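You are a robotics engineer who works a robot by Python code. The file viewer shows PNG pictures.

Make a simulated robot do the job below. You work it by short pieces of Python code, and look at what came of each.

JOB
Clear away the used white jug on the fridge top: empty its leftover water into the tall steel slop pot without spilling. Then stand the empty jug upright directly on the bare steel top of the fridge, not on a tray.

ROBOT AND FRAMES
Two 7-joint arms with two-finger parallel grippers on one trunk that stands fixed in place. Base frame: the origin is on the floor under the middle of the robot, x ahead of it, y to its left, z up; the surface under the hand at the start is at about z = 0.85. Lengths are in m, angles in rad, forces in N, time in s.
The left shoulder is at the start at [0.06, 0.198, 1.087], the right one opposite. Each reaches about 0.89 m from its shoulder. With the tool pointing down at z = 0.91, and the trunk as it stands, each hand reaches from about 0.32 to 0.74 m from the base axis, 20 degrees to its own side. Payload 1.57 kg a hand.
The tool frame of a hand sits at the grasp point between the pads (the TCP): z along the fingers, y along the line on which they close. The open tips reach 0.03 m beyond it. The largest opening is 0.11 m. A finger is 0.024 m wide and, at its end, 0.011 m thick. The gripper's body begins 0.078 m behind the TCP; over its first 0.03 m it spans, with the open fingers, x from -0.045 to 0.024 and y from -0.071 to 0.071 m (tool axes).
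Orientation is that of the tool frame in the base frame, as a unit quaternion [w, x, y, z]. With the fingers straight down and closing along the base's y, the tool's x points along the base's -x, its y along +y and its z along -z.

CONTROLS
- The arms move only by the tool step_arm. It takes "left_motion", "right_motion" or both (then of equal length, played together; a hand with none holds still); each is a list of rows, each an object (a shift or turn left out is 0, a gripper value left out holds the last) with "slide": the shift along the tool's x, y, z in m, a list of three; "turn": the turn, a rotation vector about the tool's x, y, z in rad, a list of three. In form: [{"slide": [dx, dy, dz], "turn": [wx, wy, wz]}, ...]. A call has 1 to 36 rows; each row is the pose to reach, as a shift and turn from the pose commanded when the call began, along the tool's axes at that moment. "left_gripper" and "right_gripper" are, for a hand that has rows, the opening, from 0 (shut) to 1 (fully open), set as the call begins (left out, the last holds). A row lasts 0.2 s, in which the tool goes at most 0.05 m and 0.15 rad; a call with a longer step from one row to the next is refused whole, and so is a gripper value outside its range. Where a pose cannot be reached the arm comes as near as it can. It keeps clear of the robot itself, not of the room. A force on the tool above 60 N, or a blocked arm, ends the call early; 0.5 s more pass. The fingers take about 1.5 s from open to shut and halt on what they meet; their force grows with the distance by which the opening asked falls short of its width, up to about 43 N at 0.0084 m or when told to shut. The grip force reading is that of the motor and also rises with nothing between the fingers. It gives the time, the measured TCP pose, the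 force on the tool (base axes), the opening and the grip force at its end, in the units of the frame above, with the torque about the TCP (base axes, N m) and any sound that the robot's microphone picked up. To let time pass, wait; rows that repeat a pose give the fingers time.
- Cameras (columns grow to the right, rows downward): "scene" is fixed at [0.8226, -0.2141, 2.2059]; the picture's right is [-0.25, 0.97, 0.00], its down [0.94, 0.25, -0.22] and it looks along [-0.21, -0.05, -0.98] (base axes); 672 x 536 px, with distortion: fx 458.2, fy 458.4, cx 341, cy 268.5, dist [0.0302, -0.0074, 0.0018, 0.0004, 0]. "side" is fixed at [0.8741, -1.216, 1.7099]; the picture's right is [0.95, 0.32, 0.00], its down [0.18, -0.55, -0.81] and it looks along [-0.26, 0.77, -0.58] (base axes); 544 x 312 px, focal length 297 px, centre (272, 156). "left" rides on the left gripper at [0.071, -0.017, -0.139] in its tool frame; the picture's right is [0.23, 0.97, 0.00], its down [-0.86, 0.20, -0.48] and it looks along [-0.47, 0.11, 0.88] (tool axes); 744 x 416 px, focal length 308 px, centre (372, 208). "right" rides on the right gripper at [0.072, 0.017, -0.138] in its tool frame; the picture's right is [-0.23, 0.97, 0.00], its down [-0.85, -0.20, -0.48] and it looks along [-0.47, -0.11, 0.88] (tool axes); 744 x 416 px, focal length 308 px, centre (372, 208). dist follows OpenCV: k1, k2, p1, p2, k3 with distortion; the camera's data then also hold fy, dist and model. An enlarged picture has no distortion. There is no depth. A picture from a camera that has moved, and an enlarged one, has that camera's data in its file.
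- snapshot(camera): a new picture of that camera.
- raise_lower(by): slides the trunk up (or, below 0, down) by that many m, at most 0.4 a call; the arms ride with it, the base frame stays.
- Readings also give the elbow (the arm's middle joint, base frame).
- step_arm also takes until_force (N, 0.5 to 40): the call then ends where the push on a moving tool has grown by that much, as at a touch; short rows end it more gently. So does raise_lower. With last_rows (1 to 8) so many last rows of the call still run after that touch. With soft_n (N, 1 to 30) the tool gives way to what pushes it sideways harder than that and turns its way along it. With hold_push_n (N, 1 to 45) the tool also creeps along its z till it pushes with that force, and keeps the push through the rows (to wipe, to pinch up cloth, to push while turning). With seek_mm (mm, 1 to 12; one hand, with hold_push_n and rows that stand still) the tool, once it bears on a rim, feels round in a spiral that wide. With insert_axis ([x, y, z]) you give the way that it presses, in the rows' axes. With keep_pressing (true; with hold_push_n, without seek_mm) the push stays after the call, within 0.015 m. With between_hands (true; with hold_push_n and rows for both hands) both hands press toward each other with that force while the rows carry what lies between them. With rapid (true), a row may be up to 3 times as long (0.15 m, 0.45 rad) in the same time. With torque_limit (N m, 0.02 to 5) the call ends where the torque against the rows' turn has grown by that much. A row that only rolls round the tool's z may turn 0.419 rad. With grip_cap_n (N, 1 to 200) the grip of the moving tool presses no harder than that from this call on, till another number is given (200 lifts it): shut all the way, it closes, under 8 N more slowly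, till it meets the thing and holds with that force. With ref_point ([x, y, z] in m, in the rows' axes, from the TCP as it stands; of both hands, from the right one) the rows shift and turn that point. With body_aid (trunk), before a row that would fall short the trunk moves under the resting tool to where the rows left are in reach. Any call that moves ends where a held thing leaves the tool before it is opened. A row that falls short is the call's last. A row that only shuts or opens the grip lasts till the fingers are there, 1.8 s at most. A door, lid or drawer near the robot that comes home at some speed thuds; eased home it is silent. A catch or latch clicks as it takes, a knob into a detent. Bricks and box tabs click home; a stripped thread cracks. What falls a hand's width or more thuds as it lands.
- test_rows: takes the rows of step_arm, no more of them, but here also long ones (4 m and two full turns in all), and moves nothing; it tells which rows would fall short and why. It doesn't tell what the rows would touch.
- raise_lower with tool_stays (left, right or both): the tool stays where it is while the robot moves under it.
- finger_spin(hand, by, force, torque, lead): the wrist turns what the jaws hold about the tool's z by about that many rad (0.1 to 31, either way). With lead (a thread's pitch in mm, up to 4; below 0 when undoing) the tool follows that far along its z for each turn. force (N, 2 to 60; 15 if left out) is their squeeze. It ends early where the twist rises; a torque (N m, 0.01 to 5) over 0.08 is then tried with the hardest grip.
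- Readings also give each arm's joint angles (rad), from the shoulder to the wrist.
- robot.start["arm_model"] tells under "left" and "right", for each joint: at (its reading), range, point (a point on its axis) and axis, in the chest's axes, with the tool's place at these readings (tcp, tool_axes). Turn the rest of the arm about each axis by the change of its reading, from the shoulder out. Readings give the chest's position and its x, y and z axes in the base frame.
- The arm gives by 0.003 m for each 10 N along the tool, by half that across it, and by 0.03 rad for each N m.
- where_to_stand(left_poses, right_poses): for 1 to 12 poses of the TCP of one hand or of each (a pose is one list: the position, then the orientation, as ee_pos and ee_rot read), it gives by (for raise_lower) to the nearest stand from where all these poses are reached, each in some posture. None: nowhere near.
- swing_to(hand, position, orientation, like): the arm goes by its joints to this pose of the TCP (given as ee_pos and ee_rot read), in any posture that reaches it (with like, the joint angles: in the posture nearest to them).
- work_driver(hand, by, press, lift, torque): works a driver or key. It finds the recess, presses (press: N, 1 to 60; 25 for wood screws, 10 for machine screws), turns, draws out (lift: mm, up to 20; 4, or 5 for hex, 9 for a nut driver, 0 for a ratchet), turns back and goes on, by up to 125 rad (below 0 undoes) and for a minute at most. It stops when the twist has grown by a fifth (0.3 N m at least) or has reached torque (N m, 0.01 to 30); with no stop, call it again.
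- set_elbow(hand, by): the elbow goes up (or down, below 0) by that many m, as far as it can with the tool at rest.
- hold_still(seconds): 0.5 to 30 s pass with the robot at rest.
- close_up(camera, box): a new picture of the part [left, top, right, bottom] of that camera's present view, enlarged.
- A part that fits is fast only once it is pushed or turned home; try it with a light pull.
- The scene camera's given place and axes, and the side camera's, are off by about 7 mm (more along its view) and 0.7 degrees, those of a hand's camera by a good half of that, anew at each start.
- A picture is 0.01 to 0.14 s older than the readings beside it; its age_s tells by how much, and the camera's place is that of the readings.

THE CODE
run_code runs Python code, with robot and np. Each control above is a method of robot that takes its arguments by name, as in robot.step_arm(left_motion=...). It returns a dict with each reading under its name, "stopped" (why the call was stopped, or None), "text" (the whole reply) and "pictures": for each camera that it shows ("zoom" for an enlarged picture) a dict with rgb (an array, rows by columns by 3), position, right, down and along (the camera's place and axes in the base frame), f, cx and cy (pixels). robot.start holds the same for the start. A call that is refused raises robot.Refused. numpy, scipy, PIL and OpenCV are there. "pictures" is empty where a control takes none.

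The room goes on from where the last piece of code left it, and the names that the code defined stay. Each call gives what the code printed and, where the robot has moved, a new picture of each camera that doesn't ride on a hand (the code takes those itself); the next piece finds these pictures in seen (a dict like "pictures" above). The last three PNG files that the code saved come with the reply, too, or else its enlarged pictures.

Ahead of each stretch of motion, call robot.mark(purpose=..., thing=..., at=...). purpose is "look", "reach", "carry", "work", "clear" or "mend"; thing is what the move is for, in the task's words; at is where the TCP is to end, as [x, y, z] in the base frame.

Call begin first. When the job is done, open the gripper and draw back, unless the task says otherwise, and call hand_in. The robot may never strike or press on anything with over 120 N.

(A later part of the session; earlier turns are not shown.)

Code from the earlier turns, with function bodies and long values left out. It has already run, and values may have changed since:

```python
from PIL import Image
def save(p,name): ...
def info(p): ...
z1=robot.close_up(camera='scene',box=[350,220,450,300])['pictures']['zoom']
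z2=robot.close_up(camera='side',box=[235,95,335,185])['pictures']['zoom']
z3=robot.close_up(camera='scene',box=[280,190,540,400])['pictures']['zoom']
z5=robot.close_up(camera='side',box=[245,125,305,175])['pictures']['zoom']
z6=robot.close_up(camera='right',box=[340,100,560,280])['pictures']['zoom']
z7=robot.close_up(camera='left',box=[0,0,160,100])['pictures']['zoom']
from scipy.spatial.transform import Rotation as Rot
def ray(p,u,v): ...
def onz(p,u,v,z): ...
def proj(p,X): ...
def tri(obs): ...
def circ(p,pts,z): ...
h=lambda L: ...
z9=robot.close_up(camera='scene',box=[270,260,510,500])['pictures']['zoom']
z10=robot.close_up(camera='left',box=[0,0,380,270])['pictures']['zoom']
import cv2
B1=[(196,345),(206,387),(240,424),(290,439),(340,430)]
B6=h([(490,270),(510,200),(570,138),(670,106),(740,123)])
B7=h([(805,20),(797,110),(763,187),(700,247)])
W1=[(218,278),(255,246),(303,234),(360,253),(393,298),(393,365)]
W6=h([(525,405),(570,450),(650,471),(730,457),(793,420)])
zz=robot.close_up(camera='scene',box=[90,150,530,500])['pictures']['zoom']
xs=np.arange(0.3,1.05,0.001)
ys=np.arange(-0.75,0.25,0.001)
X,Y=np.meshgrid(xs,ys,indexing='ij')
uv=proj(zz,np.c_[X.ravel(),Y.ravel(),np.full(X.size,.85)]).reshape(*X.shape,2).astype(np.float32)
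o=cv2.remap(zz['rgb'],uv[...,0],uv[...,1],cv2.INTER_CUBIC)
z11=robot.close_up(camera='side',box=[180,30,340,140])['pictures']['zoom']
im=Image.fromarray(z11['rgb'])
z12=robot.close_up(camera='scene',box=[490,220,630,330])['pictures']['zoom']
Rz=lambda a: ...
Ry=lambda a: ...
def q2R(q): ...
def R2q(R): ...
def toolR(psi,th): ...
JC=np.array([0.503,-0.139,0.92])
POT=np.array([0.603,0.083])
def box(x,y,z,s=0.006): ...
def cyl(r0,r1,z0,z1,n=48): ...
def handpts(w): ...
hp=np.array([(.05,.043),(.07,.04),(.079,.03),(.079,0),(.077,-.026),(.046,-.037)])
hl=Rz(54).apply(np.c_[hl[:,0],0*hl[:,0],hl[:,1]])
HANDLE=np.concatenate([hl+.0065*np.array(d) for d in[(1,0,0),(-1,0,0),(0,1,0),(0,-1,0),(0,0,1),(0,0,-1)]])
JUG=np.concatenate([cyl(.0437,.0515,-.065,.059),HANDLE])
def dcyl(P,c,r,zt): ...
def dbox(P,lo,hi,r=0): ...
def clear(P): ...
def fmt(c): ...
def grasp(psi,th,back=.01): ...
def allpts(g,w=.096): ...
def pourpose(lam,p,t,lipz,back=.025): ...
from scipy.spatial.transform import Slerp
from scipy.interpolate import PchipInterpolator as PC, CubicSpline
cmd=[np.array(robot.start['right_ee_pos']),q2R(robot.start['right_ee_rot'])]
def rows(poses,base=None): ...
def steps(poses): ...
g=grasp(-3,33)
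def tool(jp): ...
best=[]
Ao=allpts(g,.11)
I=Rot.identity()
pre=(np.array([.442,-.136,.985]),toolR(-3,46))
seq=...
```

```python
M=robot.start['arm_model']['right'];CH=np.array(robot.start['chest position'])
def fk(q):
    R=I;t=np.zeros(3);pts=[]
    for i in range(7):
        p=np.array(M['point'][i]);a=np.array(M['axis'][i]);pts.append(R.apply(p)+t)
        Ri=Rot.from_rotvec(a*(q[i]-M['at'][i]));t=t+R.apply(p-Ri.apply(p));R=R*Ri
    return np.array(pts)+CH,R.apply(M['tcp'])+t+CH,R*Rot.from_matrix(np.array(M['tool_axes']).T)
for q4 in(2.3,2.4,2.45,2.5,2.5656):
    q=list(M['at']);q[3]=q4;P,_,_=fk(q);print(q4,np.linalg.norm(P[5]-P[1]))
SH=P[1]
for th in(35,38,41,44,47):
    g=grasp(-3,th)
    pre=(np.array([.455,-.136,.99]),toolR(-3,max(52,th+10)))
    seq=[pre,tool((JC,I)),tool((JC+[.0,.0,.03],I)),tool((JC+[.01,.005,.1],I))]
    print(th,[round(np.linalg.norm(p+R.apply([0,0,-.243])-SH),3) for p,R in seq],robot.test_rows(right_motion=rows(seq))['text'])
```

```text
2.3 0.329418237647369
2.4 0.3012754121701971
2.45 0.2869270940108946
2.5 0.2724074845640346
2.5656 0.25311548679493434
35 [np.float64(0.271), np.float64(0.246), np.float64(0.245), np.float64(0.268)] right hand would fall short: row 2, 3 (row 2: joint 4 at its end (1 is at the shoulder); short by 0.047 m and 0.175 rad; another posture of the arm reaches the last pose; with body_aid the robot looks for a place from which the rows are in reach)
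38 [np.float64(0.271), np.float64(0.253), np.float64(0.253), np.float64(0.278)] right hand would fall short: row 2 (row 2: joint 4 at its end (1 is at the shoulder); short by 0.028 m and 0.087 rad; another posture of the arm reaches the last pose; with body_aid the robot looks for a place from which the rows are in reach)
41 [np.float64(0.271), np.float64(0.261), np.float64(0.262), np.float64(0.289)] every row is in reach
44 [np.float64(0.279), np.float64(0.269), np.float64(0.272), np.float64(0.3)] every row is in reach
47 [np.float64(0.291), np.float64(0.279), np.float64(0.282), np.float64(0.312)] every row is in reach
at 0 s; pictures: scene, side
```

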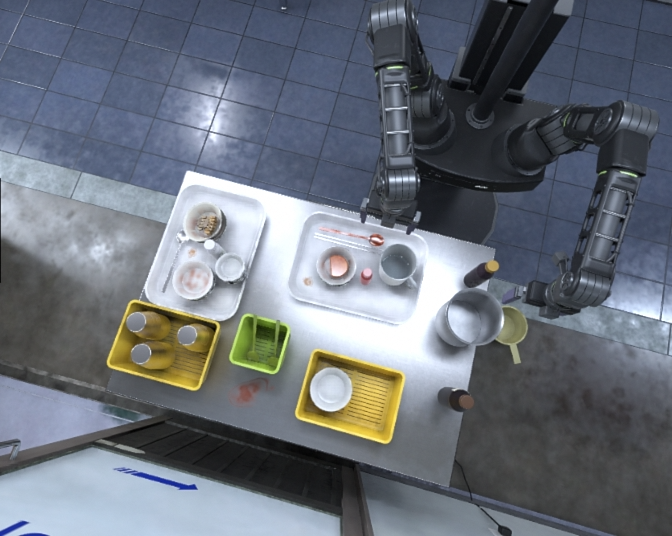

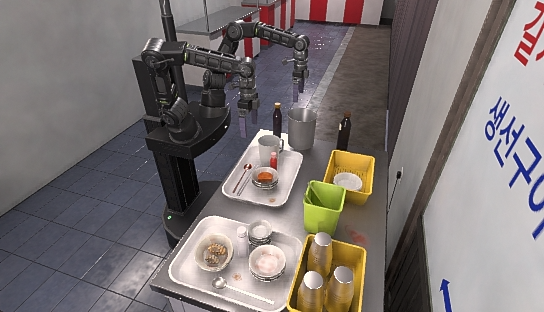

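```python
def grasp(psi,th,back=.01):
    R=toolR(psi,th);return R.apply([0,0,-back])+[0,0,.005],R
g=grasp(-3,43);A=allpts(g)
print(fmt(clear(g[1].apply(handpts(.11))+g[0]+JC)))
for lam in(80,85,90):
    for p in(135,145,155):
      out=[]
      for t in(55,65,75,90,100,108):
        for lz in np.arange(1.03,1.12,.002):
            c,R=pourpose(lam,p,t,lz);cl=clear(R.apply(A)+c)
            if cl['pot']>.012:break
        out.append('%d:%.3f b%d l%d'%(t,lz,cl['b1']*1000,cl['left']*1000))
      print(lam,p,out,(R.apply(g[0]+g[1].apply([0,0,-.243]))+c).round(2))
pre=(np.array([.452,-.136,.992]),toolR(-3,55))
def ik(q,p,R):
    q=np.array(q,float)
    for _ in range(30):
        _,t,Rt=fk(q);e=np.r_[p-t,.3*(R*Rt.inv()).as_rotvec()]
        if np.linalg.norm(e)<1e-4:break
        J=np.zeros((6,7))
        for i in range(7):
            d=q.copy();d[i]+=1e-4;_,t2,R2=fk(d);J[:,i]=np.r_[t2-t,.3*(R2*Rt.inv()).as_rotvec()]/1e-4
        q+=J.T@np.linalg.solve(J@J.T+1e-5*np.eye(6),e)
    return q
def lin(a,b,n):
    s=Slerp([0,1],Rot.concatenate([a[1],b[1]]));return [(a[0]+(b[0]-a[0])*t,s(t)) for t in np.linspace(0,1,n+1)[1:]]
seq=[pre,tool((JC,I)),tool((JC+[.0,.0,.1],I))]+[tool(pourpose(85,145,t,z,b)) for t,z,b in((20,1.16,.08),(55,1.09,.03),(75,1.067,.025),(90,1.06,.025),(108,1.063,.025),(60,1.1,.04))]+[tool((np.array([.7,-.06,1.06]),Rz(30))),tool((np.array([.72,-.05,.915]),Rz(30)))]
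print(robot.test_rows(right_motion=rows(seq))['text'])
q=M['at'];a=tuple(cmd)
for b in seq:
    for x in lin(a,b,6): q=ik(q,*x)
    a=b;print(q.round(2),fk(q)[0][3].round(2))
```

```text
chil 13 bowl 45 tray 30
80 135 ['55:1.096 b94 l68', '65:1.084 b75 l63', '75:1.072 b59 l57', '90:1.060 b51 l46', '100:1.054 b33 l36', '108:1.058 b26 l30'] [0.39 0.03 1.09]
80 145 ['55:1.096 b105 l72', '65:1.084 b89 l69', '75:1.072 b76 l63', '90:1.060 b61 l52', '100:1.054 b43 l45', '108:1.058 b37 l39'] [ 0.41 -0.    1.09]
80 155 ['55:1.096 b117 l76', '65:1.084 b105 l73', '75:1.072 b94 l67', '90:1.060 b72 l59', '100:1.054 b57 l53', '108:1.058 b52 l40'] [ 0.43 -0.04  1.09]
85 135 ['55:1.092 b83 l67', '65:1.078 b62 l61', '75:1.068 b51 l55', '90:1.056 b45 l47', '100:1.060 b34 l38', '108:1.066 b27 l32'] [0.4  0.03 1.08]
85 145 ['55:1.092 b94 l71', '65:1.078 b77 l67', '75:1.068 b68 l61', '90:1.056 b53 l54', '100:1.060 b43 l47', '108:1.066 b39 l41'] [ 0.41 -0.01  1.08]
85 155 ['55:1.092 b107 l75', '65:1.078 b93 l72', '75:1.068 b86 l67', '90:1.056 b66 l61', '100:1.060 b57 l52', '108:1.066 b54 l39'] [ 0.43 -0.04  1.08]
90 135 ['55:1.084 b68 l65', '65:1.072 b51 l58', '75:1.064 b45 l53', '90:1.060 b39 l47', '100:1.068 b32 l40', '108:1.074 b26 l34'] [0.4  0.02 1.08]
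90 145 ['55:1.084 b80 l71', '65:1.072 b66 l64', '75:1.064 b62 l59', '90:1.060 b52 l54', '100:1.068 b45 l49', '108:1.074 b42 l41'] [ 0.41 -0.01  1.08]
90 155 ['55:1.084 b95 l75', '65:1.072 b83 l69', '75:1.064 b79 l65', '90:1.060 b64 l61', '100:1.068 b58 l50', '108:1.074 b55 l38'] [ 0.43 -0.04  1.08]
every row is in reach
[-0.02 -0.02  0.36  2.47 -1.25  0.55  1.39] [ 0.09 -0.29  1.38]
[ 0.04  0.28  0.31  2.52 -2.24  0.69  2.26] [ 0.18 -0.29  1.36]
[-0.03 -0.02  0.34  2.45 -1.61  0.54  1.69] [ 0.09 -0.29  1.38]
[ 0.21  0.72  0.79  1.29 -0.71  0.66 -0.58] [ 0.28 -0.29  1.28]
[-0.32  0.48  0.12  1.83 -2.25  0.35  0.87] [ 0.22 -0.23  1.35]
[-0.3   0.54  0.19  1.96 -2.64  0.73  0.99] [ 0.24 -0.23  1.34]
[-0.34  0.6   0.15  2.02 -2.8   0.99  0.95] [ 0.25 -0.21  1.33]
[-0.39  0.67  0.09  2.04 -2.96  1.26  0.84] [ 0.26 -0.19  1.32]
[-0.31  0.48  0.14  1.82 -2.32  0.39  0.86] [ 0.22 -0.23  1.35]
[ 0.08  0.51  0.38  1.6  -0.63  0.4   0.09] [ 0.24 -0.29  1.32]
[-0.06  0.77  0.09  1.61 -0.78  0.07  0.25] [ 0.3  -0.25  1.28]
at 0 s; pictures: scene, side
```

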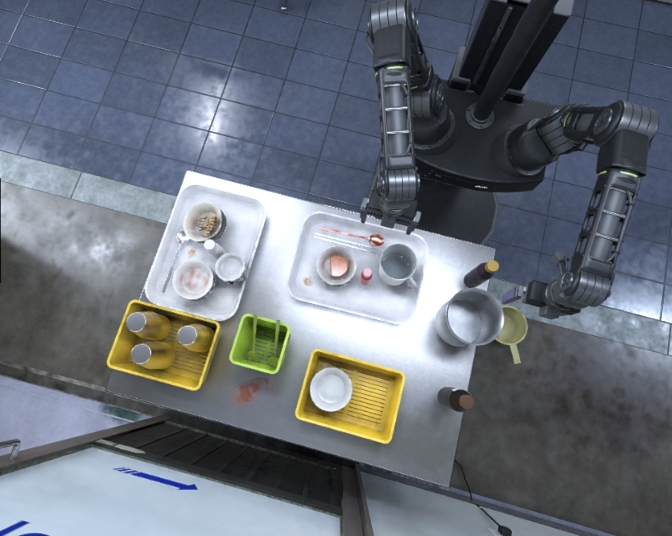

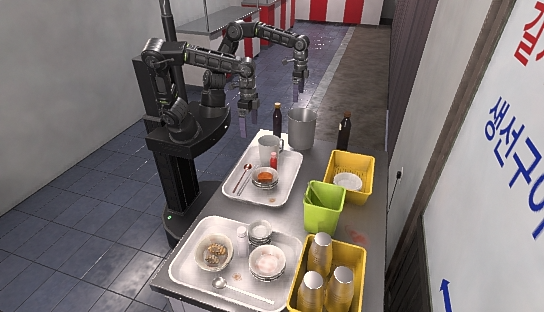

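```python
ss=lambda t:np.clip(t,0,1)**2*(3-2*np.clip(t,0,1))
def go(poses,**k):
    global last
    r=robot.step_arm(right_motion=rows(poses),**k);last=r
    if r['stopped'] is None: cmd[:]=[poses[-1][0],poses[-1][1]]
    else: cmd[:]=[np.array(r['right_ee_pos']),q2R(r['right_ee_rot'])]
    print(r['text'])
    print('err',(np.array(r['right_ee_pos'])-poses[-1][0]).round(4),(q2R(r['right_ee_rot'])*poses[-1][1].inv()).as_rotvec().round(3))
    return r
p0=cmd[0].copy();p1=np.array([.444,-.136,1.0])
path=[]
for t in np.linspace(0,1,11)[1:]:
    s=ss(t);sy=ss(t*1.2)
    path.append((p0+(p1-p0)*[s,sy,s],toolR(-3*s,90-32*s)))
print(steps(path),[round(dcyl(R.apply(handpts(.11))+p,JC[:2],.052,.98),3) for p,R in path])
robot.mark(purpose='reach',thing='white jug',at=tool((JC,I))[0].tolist())
r=go(path,right_gripper=1.0)
r1=robot.snapshot(camera='right')['pictures']['right']
z13=robot.close_up(camera='right',box=[230,90,530,300])['pictures']['zoom']
def save2(p,n):
    im=Image.fromarray(p['rgb']); im.resize((im.width*2,im.height*2),Image.LANCZOS).save(n)
def overlay(p,n,curves,k=2):
    im=cv2.resize(p['rgb'],None,fx=k,fy=k,interpolation=cv2.INTER_CUBIC)
    for C in curves:
        for u,v in proj(p,C)*k:
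            if abs(u)<1e4 and abs(v)<1e4: cv2.circle(im,(int(round(u)),int(round(v))),1,(255,0,0),-1)
    Image.fromarray(im).save(n)
def ring(c,r,n=60):
    a=np.linspace(0,2*np.pi,n,endpoint=False);return np.array(c)+np.c_[r*np.cos(a),r*np.sin(a),0*a]
tp=np.array(r['right_ee_pos']);tR=q2R(r['right_ee_rot'])
tips=tR.apply([[x,y,z] for x in(-.012,0,.012) for y in(-.055,.055) for z in(.03,.02,.01,0,-.02,-.04)])+tp
save(r1,'a.png');overlay(z13,'b.png',[ring([.503,-.139,.979],.0515),ring([.503,-.139,.855],.0437),tips])
```

```text
(np.float64(0.017060046564291588), 0.08302103942017548) [np.float64(0.073), np.float64(0.067), np.float64(0.058), np.float64(0.047), np.float64(0.036), np.float64(0.027), np.float64(0.02), np.float64(0.016), np.float64(0.013), np.float64(0.012)]
time: 3.1
left_ee_pos: [0.5492, 0.1981, 1.0855]
left_ee_rot: [-0.001, 0.0, 1.0, -0.001]
left_wrist_force: [-1.1, 0.0, -0.6]
left_ft_torque: [0.0, 0.01, 0.0]
left_grip_width: 0.1103
left_gripper_force: 0.1
left_joint angles: [-0.604, 0.489, -0.625, 1.367, -0.072, 1.381, 0.049]
left_elbow: [0.2111, 0.2147, 1.3578]
right_ee_pos: [0.4418, -0.135, 1.0019]
right_ee_rot: [0.273, 0.027, 0.962, -0.007]
right_wrist_force: [-0.2, 0.3, 0.0]
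right_ft_torque: [0.01, 0.02, -0.01]
right_grip_width: 0.1101
right_gripper_force: 0.0
right_joint angles: [-0.045, -0.058, 0.349, 2.443, -1.04, 0.586, 1.199]
right_elbow: [0.0765, -0.292, 1.3804]
right joints allow a turn about the tool's z of: [1.745, -4.189]
trunk travel left (down, up): [-0.535, 0.055]
chest position: [0.0026, -0.0003, 1.0872]
chest axes: [[1.0, 0.0, -0.0014], [0.0, 1.0, 0.0], [0.0014, 0.0, 1.0]]
err [-0.0022  0.001   0.0019] [ 0.002  0.005 -0.003]
at 3 s; pictures: scene, side, a.png, b.png
```

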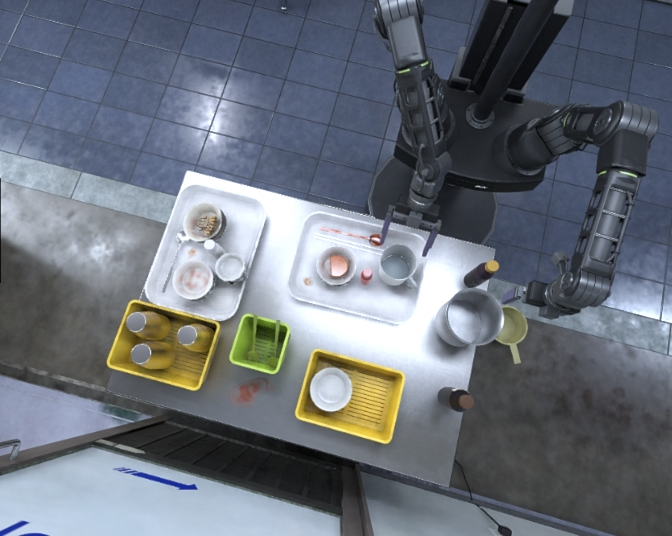

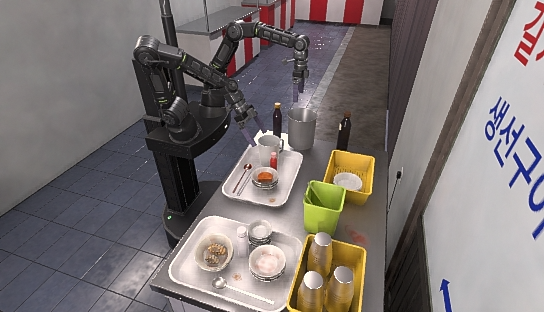

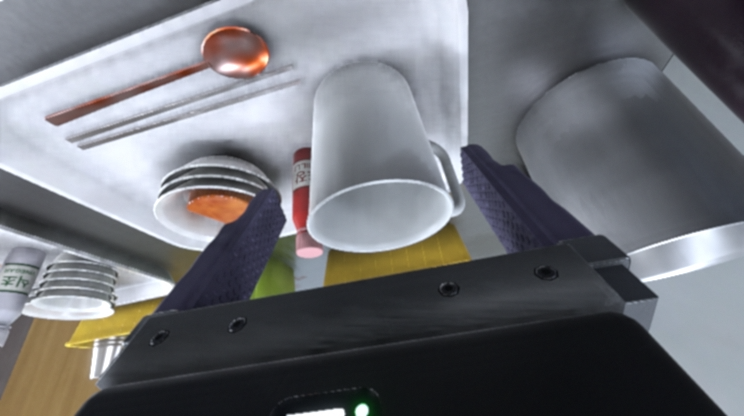

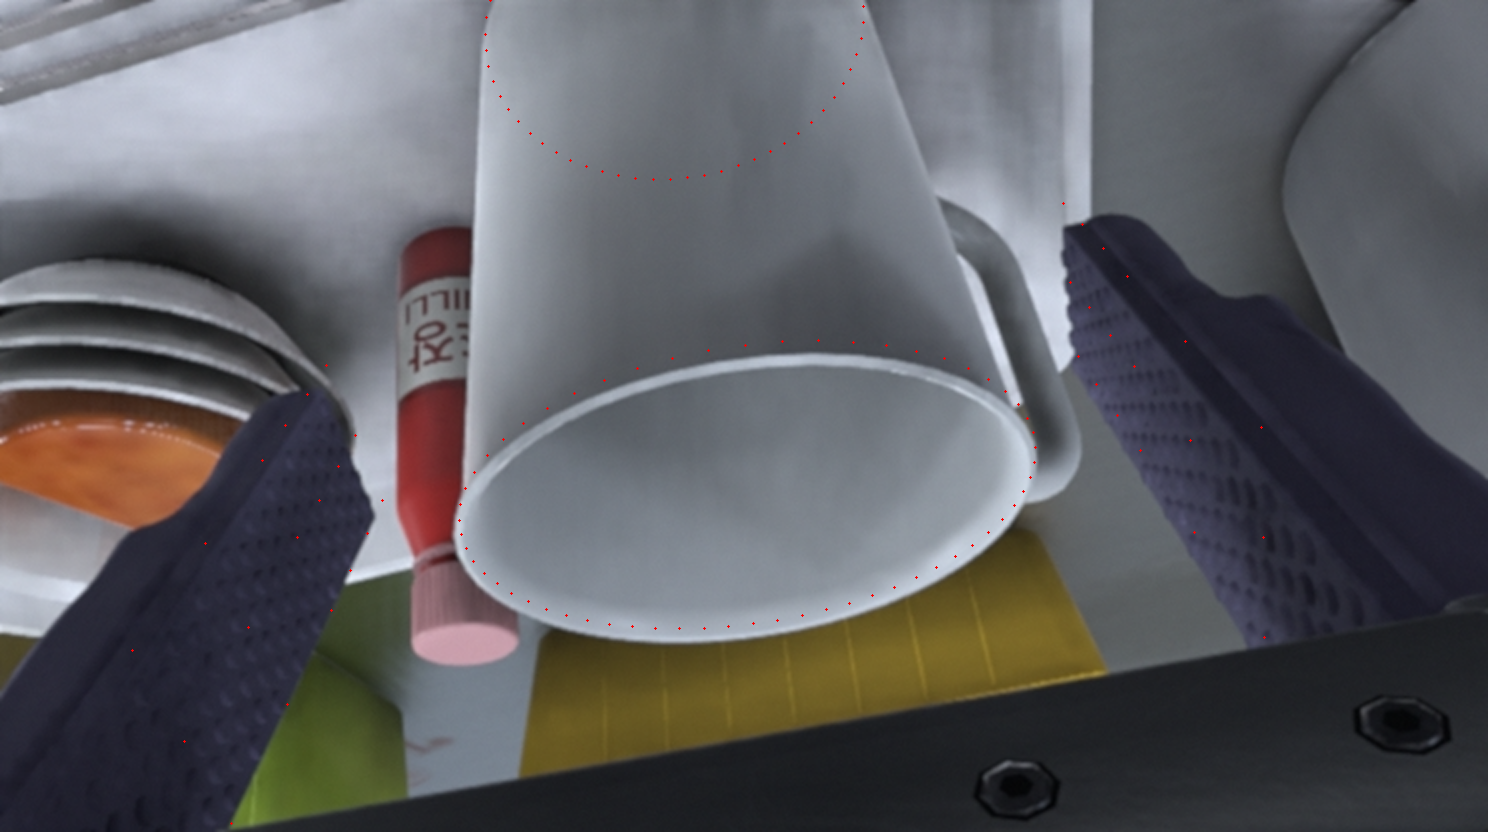

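```python
z14=robot.close_up(camera='scene',box=[350,205,460,295])['pictures']['zoom']
z15=robot.close_up(camera='side',box=[225,105,325,175])['pictures']['zoom']
tips=tR.apply([[x,y,z] for x in(-.012,0,.012) for y in(-.055,.055) for z in(.03,.02,.01,0,-.02,-.04,-.078)])+tp
C=[ring([.503,-.139,.979],.0515),ring([.503,-.139,.855],.0437),tips,ring([.603,.083,1.02],.0745),ring([.549,-.215,.97],.0115,20)]
overlay(z14,'a.png',C);overlay(z15,'b.png',C)
```

```text
at 3 s; pictures: a.png, b.png
```

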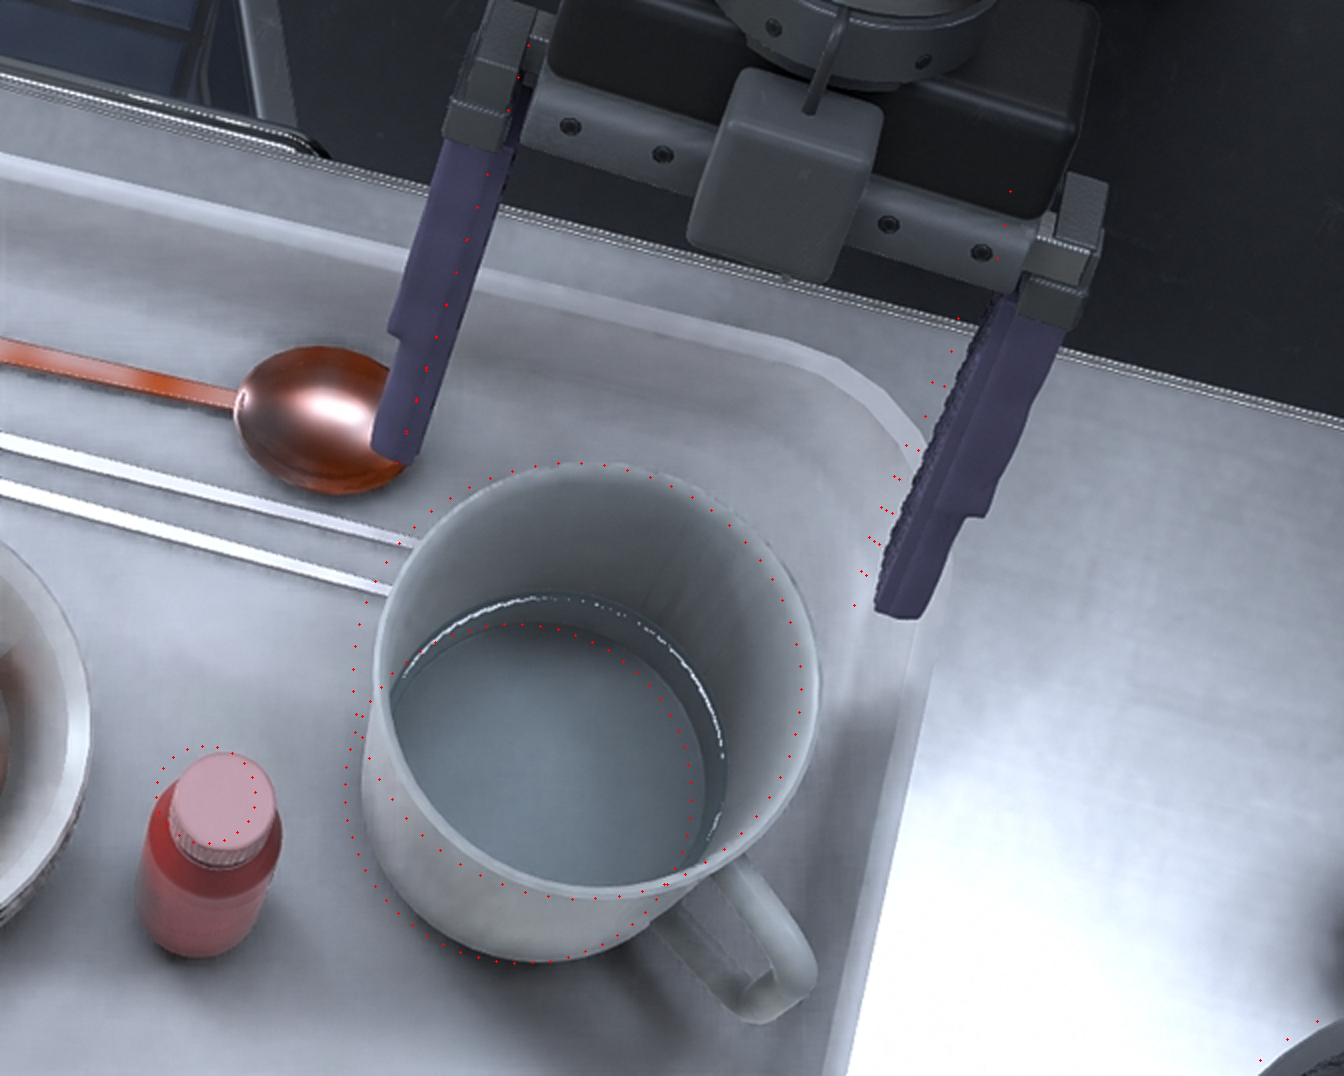

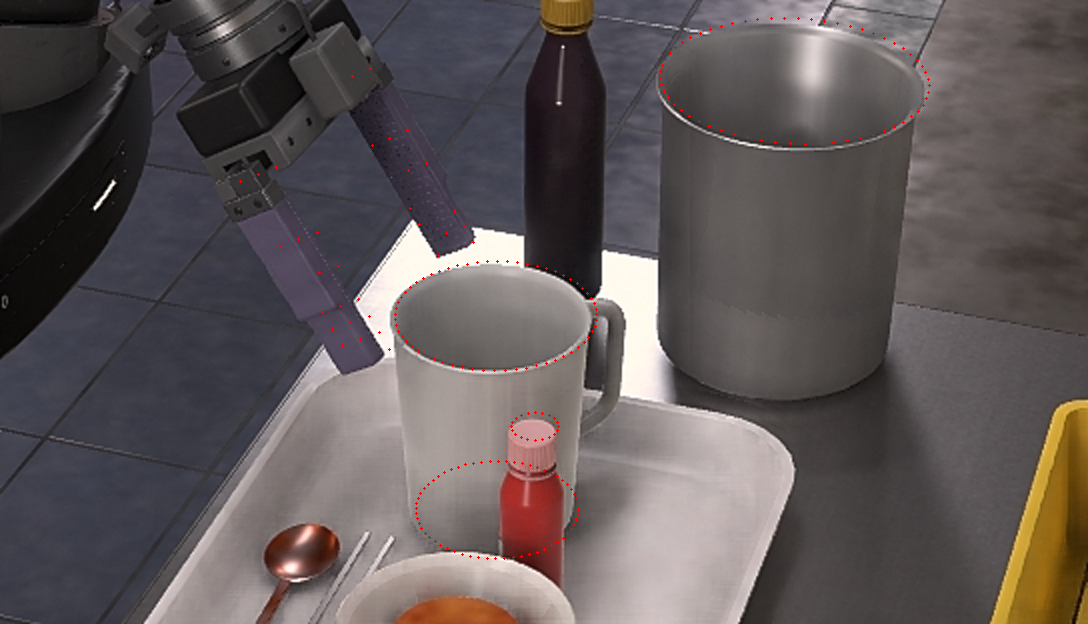

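```python
JC=np.array([.503,-.1388,.92])
cmd[0]=(cmd[0]+tp)/2
pg,Rg=tool((JC,I));p0=cmd[0].copy();pm=np.array([.462,-.1368,.962])
path=[]
for t in np.linspace(0,1,10)[1:]:
    s=ss(t);path.append(((1-s)**2*p0+2*s*(1-s)*pm+s*s*pg,toolR(-3,58-15*(.6*s+.4*s*s))))
from scipy.spatial import cKDTree
T=cKDTree(np.concatenate([cyl(.0437,.0515,-.065,.059,200),HANDLE])+JC)
print(steps(path),[round(T.query(R.apply(handpts(.11))+p)[0].min(),4) for p,R in path],[round(np.linalg.norm(p+R.apply([0,0,-.243])-SH),3) for p,R in path])
t=robot.test_rows(right_motion=rows(path))['text'];print(t)
if 'every row' in t:
    r=go(path)
    z14=robot.close_up(camera='scene',box=[350,215,460,305])['pictures']['zoom']
    r2=robot.snapshot(camera='right')['pictures']['right']
    save(z14,'a.png');save(r2,'b.png')
```

```text
(np.float64(0.01444599280099079), 0.046646844767508196) [np.float64(0.0124), np.float64(0.0108), np.float64(0.0092), np.float64(0.0071), np.float64(0.0059), np.float64(0.0059), np.float64(0.0062), np.float64(0.006), np.float64(0.0058)] [np.float64(0.287), np.float64(0.284), np.float64(0.28), np.float64(0.275), np.float64(0.271), np.float64(0.268), np.float64(0.267), np.float64(0.266), np.float64(0.266)]
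every row is in reach
time: 5.4
left_ee_pos: [0.5492, 0.1981, 1.0855]
left_ee_rot: [-0.001, 0.0, 1.0, -0.001]
left_wrist_force: [-0.1, 0.2, -0.7]
left_ft_torque: [0.06, 0.02, -0.03]
left_grip_width: 0.1103
left_gripper_force: 0.2
left_joint angles: [-0.606, 0.487, -0.625, 1.368, -0.073, 1.381, 0.049]
left_elbow: [0.2111, 0.2147, 1.3578]
right_ee_pos: [0.4945, -0.138, 0.9316]
right_ee_rot: [0.398, 0.024, 0.917, -0.008]
right_wrist_force: [-1.0, 0.4, -0.1]
right_ft_torque: [0.0, 0.03, 0.0]
right_grip_width: 0.1101
right_gripper_force: 0.0
right_joint angles: [0.035, 0.274, 0.3, 2.524, -2.244, 0.681, 2.264]
right_elbow: [0.1758, -0.2908, 1.3574]
right joints allow a turn about the tool's z of: [1.396, -6.109]
trunk travel left (down, up): [-0.535, 0.055]
chest position: [0.0028, -0.0004, 1.0872]
chest axes: [[1.0, 0.0, -0.0016], [0.0, 1.0, 0.0001], [0.0016, -0.0001, 1.0]]
err [-0.0012  0.0004 -0.0002] [0.005 0.001 0.002]
at 5 s; pictures: scene, side, a.png, b.png
```

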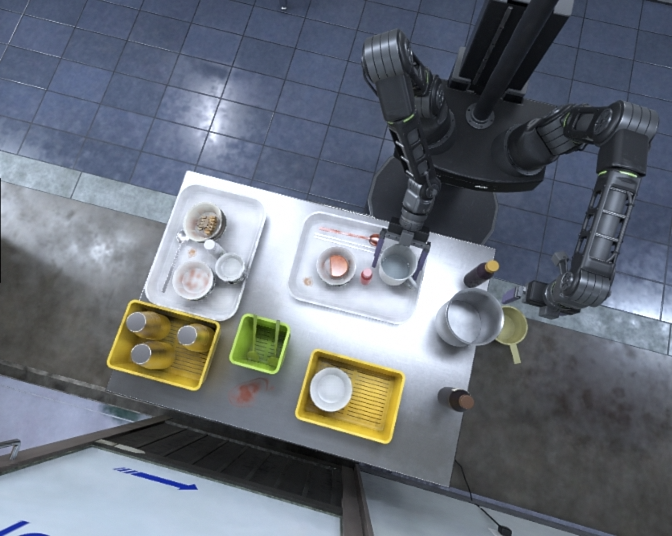

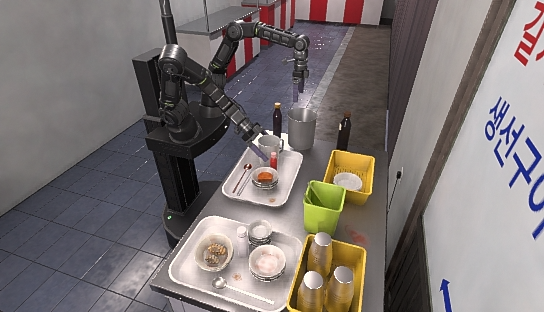

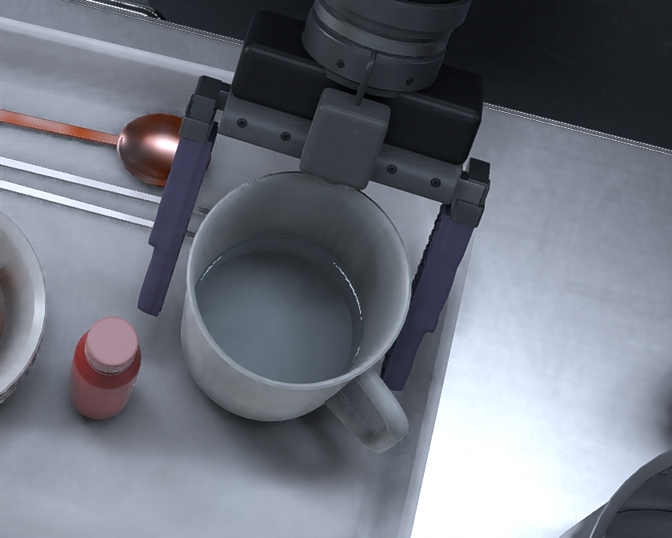

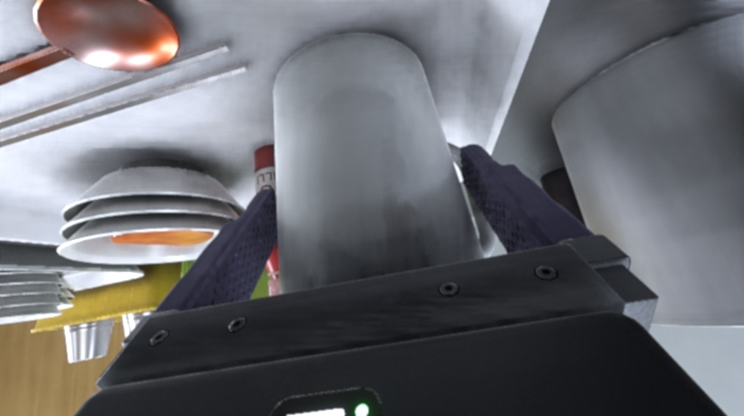

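```python
r=go([tuple(cmd)],right_gripper=0.0,grip_cap_n=35)
z16=robot.close_up(camera='scene',box=[350,215,460,305])['pictures']['zoom']
r3=robot.snapshot(camera='right')['pictures']['right']
save(z16,'a.png');save(r3,'b.png')
```

```text
time: 6.5
left_ee_pos: [0.55, 0.1973, 1.0852]
left_ee_rot: [-0.001, 0.001, 1.0, -0.001]
left_wrist_force: [-1.0, -1.0, 0.8]
left_mean force: [-0.08, -0.1, 0.12]
left_ft_torque: [0.0, 0.01, -0.01]
left_grip_width: 0.1103
left_gripper_force: 0.0
left_joint angles: [-0.606, 0.487, -0.625, 1.367, -0.072, 1.381, 0.049]
left_elbow: [0.2111, 0.2147, 1.3578]
right_ee_pos: [0.4943, -0.1378, 0.932]
right_ee_rot: [0.398, 0.024, 0.917, -0.01]
right_wrist_force: [1.4, -1.4, 2.2]
right_mean force: [-0.04, -0.36, 0.87]
right_ft_torque: [0.1, 0.02, -0.06]
right_grip_width: 0.098
right_gripper_force: 33.0
right_joint angles: [0.031, 0.274, 0.302, 2.524, -2.238, 0.684, 2.258]
right_elbow: [0.1759, -0.2903, 1.3593]
right joints allow a turn about the tool's z of: [1.396, -6.109]
trunk travel left (down, up): [-0.535, 0.055]
chest position: [0.0028, -0.0005, 1.0873]
chest axes: [[1.0, -0.0001, -0.0015], [0.0001, 1.0, 0.0002], [0.0015, -0.0002, 1.0]]
err [-0.0014  0.0006  0.0002] [0.001 0.001 0.   ]
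at 7 s; pictures: scene, side, a.png, b.png
```

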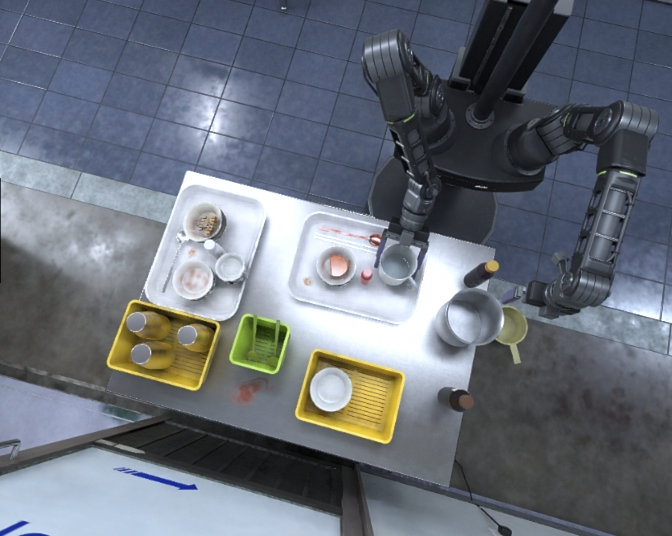

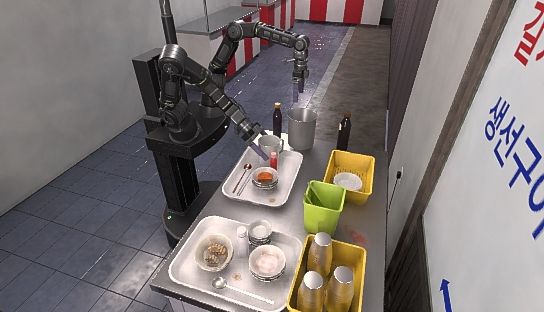

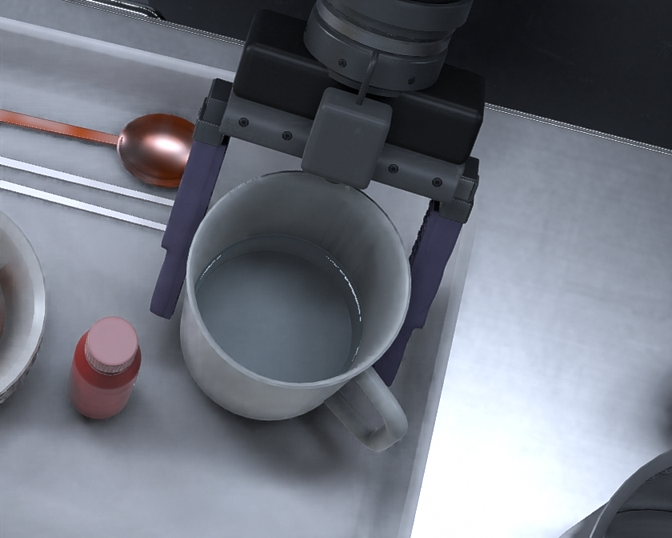

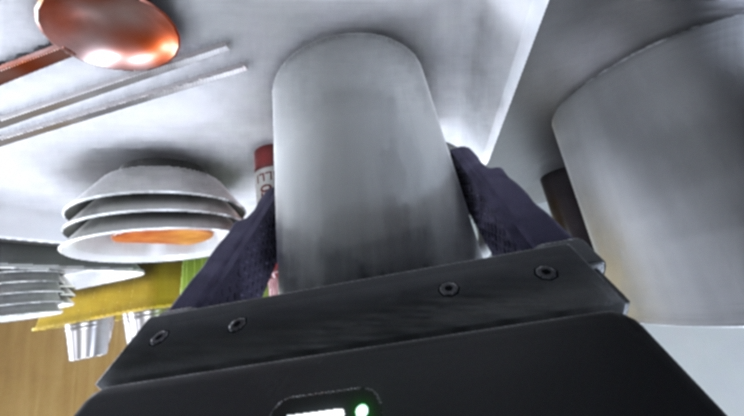

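```python
LAM=88;PD=142
A=allpts(g,.098)
def jp(k): return np.array(k[:3]),Rz(LAM+k[3])*Ry(k[4])*Rz(-LAM)
def pk(t,z,b): return [*pourpose(LAM,PD,t,z,b)[0],PD-LAM,t]
def report(J,q,A=A,every=1):
    for i,j in enumerate(J):
        q=ik(q,*tool(j))
        if i%every==0 or i==len(J)-1: print(i,j[0].round(3),'tilt %d'%np.degrees(np.arccos(np.clip(j[1].apply([0,0,1])[2],-1,1))),q.round(2),fmt(clear(j[1].apply(A)+j[0])))
    return q
K=np.array([[*JC,0,0],[*(JC+[.008,.008,.06]),2,0],[.555,-.10,1.065,16,10],[.625,-.05,1.112,38,28],pk(45,1.108,.04)])
sp=CubicSpline([0,.2,.5,.78,1],K,bc_type='natural')
def ease(n,a=.25):
    t=np.linspace(0,1,2001);v=np.minimum(ss(t/a),ss((1-t)/a));s=np.cumsum(v);s/=s[-1];return np.interp(np.linspace(0,1,n+1)[1:],t,s)
carry=[jp(sp(s)) for s in ease(20)]
q=report(carry,last['right_joint angles'])
lz=PC([45,55,65,75,90,100,110],[1.108,1.089,1.076,1.067,1.061,1.066,1.073]);bk=PC([45,58,90,110],[.04,.027,.023,.02])
def pj(t): return jp(pk(t,float(lz(t)),float(bk(t))))
q=report([pj(t) for t in range(50,111,6)],q)
print(steps([tool(j) for j in carry]))
print(robot.test_rows(right_motion=rows([tool(j) for j in carry]+[tool(pj(t)) for t in range(50,111,4)]))['text'])
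```

```text
0 [ 0.503 -0.139  0.921] tilt 0 [ 0.03  0.28  0.3   2.52 -2.24  0.69  2.26] chil 15 bowl 51 tray 0
1 [ 0.503 -0.138  0.925] tilt 0 [ 0.03  0.26  0.3   2.52 -2.22  0.67  2.24] chil 15 bowl 52 tray 0
2 [ 0.504 -0.137  0.935] tilt 0 [ 0.02  0.23  0.31  2.51 -2.17  0.65  2.2 ] chil 15 bowl 54 tray 0
3 [ 0.506 -0.136  0.951] tilt 0 [ 0.    0.18  0.31  2.5  -2.09  0.61  2.12] chil 14 bowl 59 tray 13
4 [ 0.509 -0.133  0.97 ] tilt 0 [-0.01  0.13  0.31  2.48 -1.97  0.57  2.01] chil 13 tray 32
5 [ 0.514 -0.129  0.99 ] tilt 0 [-0.03  0.09  0.32  2.44 -1.84  0.54  1.85] chil 21 tray 52
6 [ 0.521 -0.123  1.01 ] tilt 1 [-0.04  0.07  0.33  2.4  -1.71  0.52  1.68] chil 32
7 [ 0.531 -0.116  1.029] tilt 4 [-0.05  0.06  0.33  2.34 -1.58  0.51  1.49] pot 53 chil 37
8 [ 0.542 -0.109  1.048] tilt 6 [-0.06  0.06  0.34  2.28 -1.48  0.51  1.3 ] pot 45 chil 44
9 [ 0.555 -0.1    1.065] tilt 10 [-0.07  0.07  0.35  2.22 -1.4   0.52  1.12] pot 37
10 [ 0.569 -0.09   1.081] tilt 13 [-0.07  0.1   0.36  2.15 -1.34  0.51  0.95] pot 32
11 [ 0.585 -0.08   1.095] tilt 17 [-0.07  0.13  0.37  2.09 -1.31  0.51  0.79] pot 31
12 [ 0.602 -0.067  1.105] tilt 22 [-0.07  0.17  0.38  2.02 -1.32  0.5   0.66] pot 33
13 [ 0.621 -0.053  1.111] tilt 27 [-0.08  0.23  0.39  1.97 -1.36  0.48  0.57] pot 33
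14 [ 0.641 -0.037  1.113] tilt 32 [-0.09  0.29  0.38  1.91 -1.46  0.45  0.53] pot 30
15 [ 0.662 -0.019  1.11 ] tilt 36 [-0.11  0.37  0.36  1.86 -1.59  0.42  0.52] pot 26
16 [ 0.679 -0.004  1.107] tilt 41 [-0.12  0.43  0.35  1.81 -1.71  0.4   0.55] pot 21
17 [0.69  0.005 1.104] tilt 43 [-0.13  0.47  0.34  1.78 -1.81  0.38  0.57] pot 23
18 [0.695 0.01  1.103] tilt 44 [-0.13  0.49  0.34  1.77 -1.85  0.37  0.59] pot 24
19 [0.696 0.01  1.103] tilt 45 [-0.13  0.49  0.34  1.77 -1.86  0.37  0.59] pot 25
0 [0.691 0.014 1.099] tilt 50 [-0.14  0.5   0.34  1.82 -2.09  0.45  0.77] pot 19
1 [0.686 0.018 1.097] tilt 55 [-0.14  0.51  0.36  1.88 -2.28  0.55  0.87] pot 15
2 [0.684 0.02  1.097] tilt 61 [-0.15  0.53  0.37  1.92 -2.41  0.66  0.92] pot 14
3 [0.681 0.022 1.098] tilt 68 [-0.16  0.55  0.37  1.95 -2.51  0.76  0.95] pot 13
4 [0.678 0.024 1.101] tilt 74 [-0.18  0.58  0.35  1.97 -2.6   0.86  0.95] pot 14 b1 59 left 58
5 [0.675 0.027 1.105] tilt 80 [-0.2   0.6   0.34  2.   -2.67  0.96  0.94] pot 15 b1 58 left 55
6 [0.671 0.03  1.109] tilt 86 [-0.22  0.63  0.32  2.01 -2.74  1.05  0.92] pot 17 b1 56 left 53
7 [0.666 0.034 1.115] tilt 92 [-0.24  0.65  0.29  2.03 -2.8   1.14  0.89] pot 16 b1 47 left 50
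8 [0.661 0.038 1.124] tilt 98 [-0.26  0.67  0.27  2.03 -2.85  1.22  0.85] pot 14 b1 41 left 45
9 [0.655 0.043 1.133] tilt 104 [-0.28  0.69  0.24  2.04 -2.9   1.3   0.81] pot 13 b1 36 left 40
10 [0.649 0.047 1.142] tilt 110 [-0.31  0.71  0.21  2.04 -2.96  1.36  0.76] pot 13 b1 33 left 34
(np.float64(0.026610893024151906), 0.1250756245852044)
every row is in reach
at 7 s; pictures: scene, side
```

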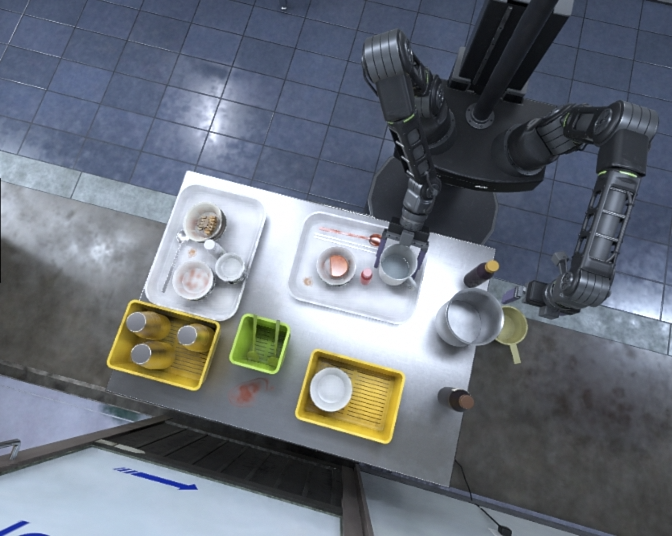

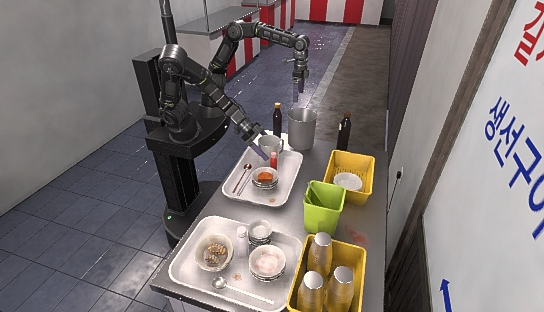

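```python
carry=[jp(sp(s)) for s in ease(23)]
path=[tool(j) for j in carry]
robot.mark(purpose='carry',thing='white jug to the slop pot',at=path[-1][0].tolist())
r=go(path)
def jugnow(r):
    R=q2R(r['right_ee_rot'])*g[1].inv();return np.array(r['right_ee_pos'])-R.apply(g[0]),R
def look(b1=[400,250,560,400],b2=[260,55,380,160]):
    c,R=jugnow(last)
    C=[R.apply(ring([0,0,.059],.0515))+c,R.apply(ring([0,0,-.065],.0437))+c,R.apply(hl)+c,ring([.603,.083,1.02],.0745)]
    a=robot.close_up(camera='scene',box=b1)['pictures']['zoom'];b=robot.close_up(camera='side',box=b2)['pictures']['zoom']
    overlay(a,'a.png',C);overlay(b,'b.png',C)
    rr=robot.snapshot(camera='right')['pictures']['right'];ll=robot.snapshot(camera='left')['pictures']['left']
    Image.fromarray(np.vstack([rr['rgb'],ll['rgb']])).save('c.png');return a,b,rr,ll
L1=look()
```

```text
time: 11.6
left_ee_pos: [0.5492, 0.1986, 1.0843]
left_ee_rot: [-0.001, 0.0, 1.0, -0.001]
left_wrist_force: [0.5, 0.1, 0.0]
left_ft_torque: [-0.03, 0.01, 0.0]
left_grip_width: 0.1103
left_gripper_force: 0.1
left_joint angles: [-0.606, 0.483, -0.625, 1.372, -0.073, 1.379, 0.049]
left_elbow: [0.2113, 0.215, 1.3581]
right_ee_pos: [0.6841, 0.0129, 1.1104]
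right_ee_rot: [0.49, -0.502, 0.695, -0.156]
right_wrist_force: [-0.2, 0.1, -2.6]
right_ft_torque: [-0.02, 0.06, -0.01]
right_grip_width: 0.0978
right_gripper_force: 32.3
right_joint angles: [-0.138, 0.482, 0.337, 1.775, -1.876, 0.37, 0.609]
right_elbow: [0.2292, -0.2509, 1.3398]
right joints allow a turn about the tool's z of: [3.142, -4.887]
trunk travel left (down, up): [-0.535, 0.055]
chest position: [0.0029, 0.0004, 1.0883]
chest axes: [[1.0, 0.0, -0.0022], [0.0, 1.0, -0.0002], [0.0022, 0.0002, 1.0]]
err [-0.0008  0.0032 -0.0006] [-0.001 -0.003  0.002]
at 12 s; pictures: scene, side, a.png, b.png, c.png
```

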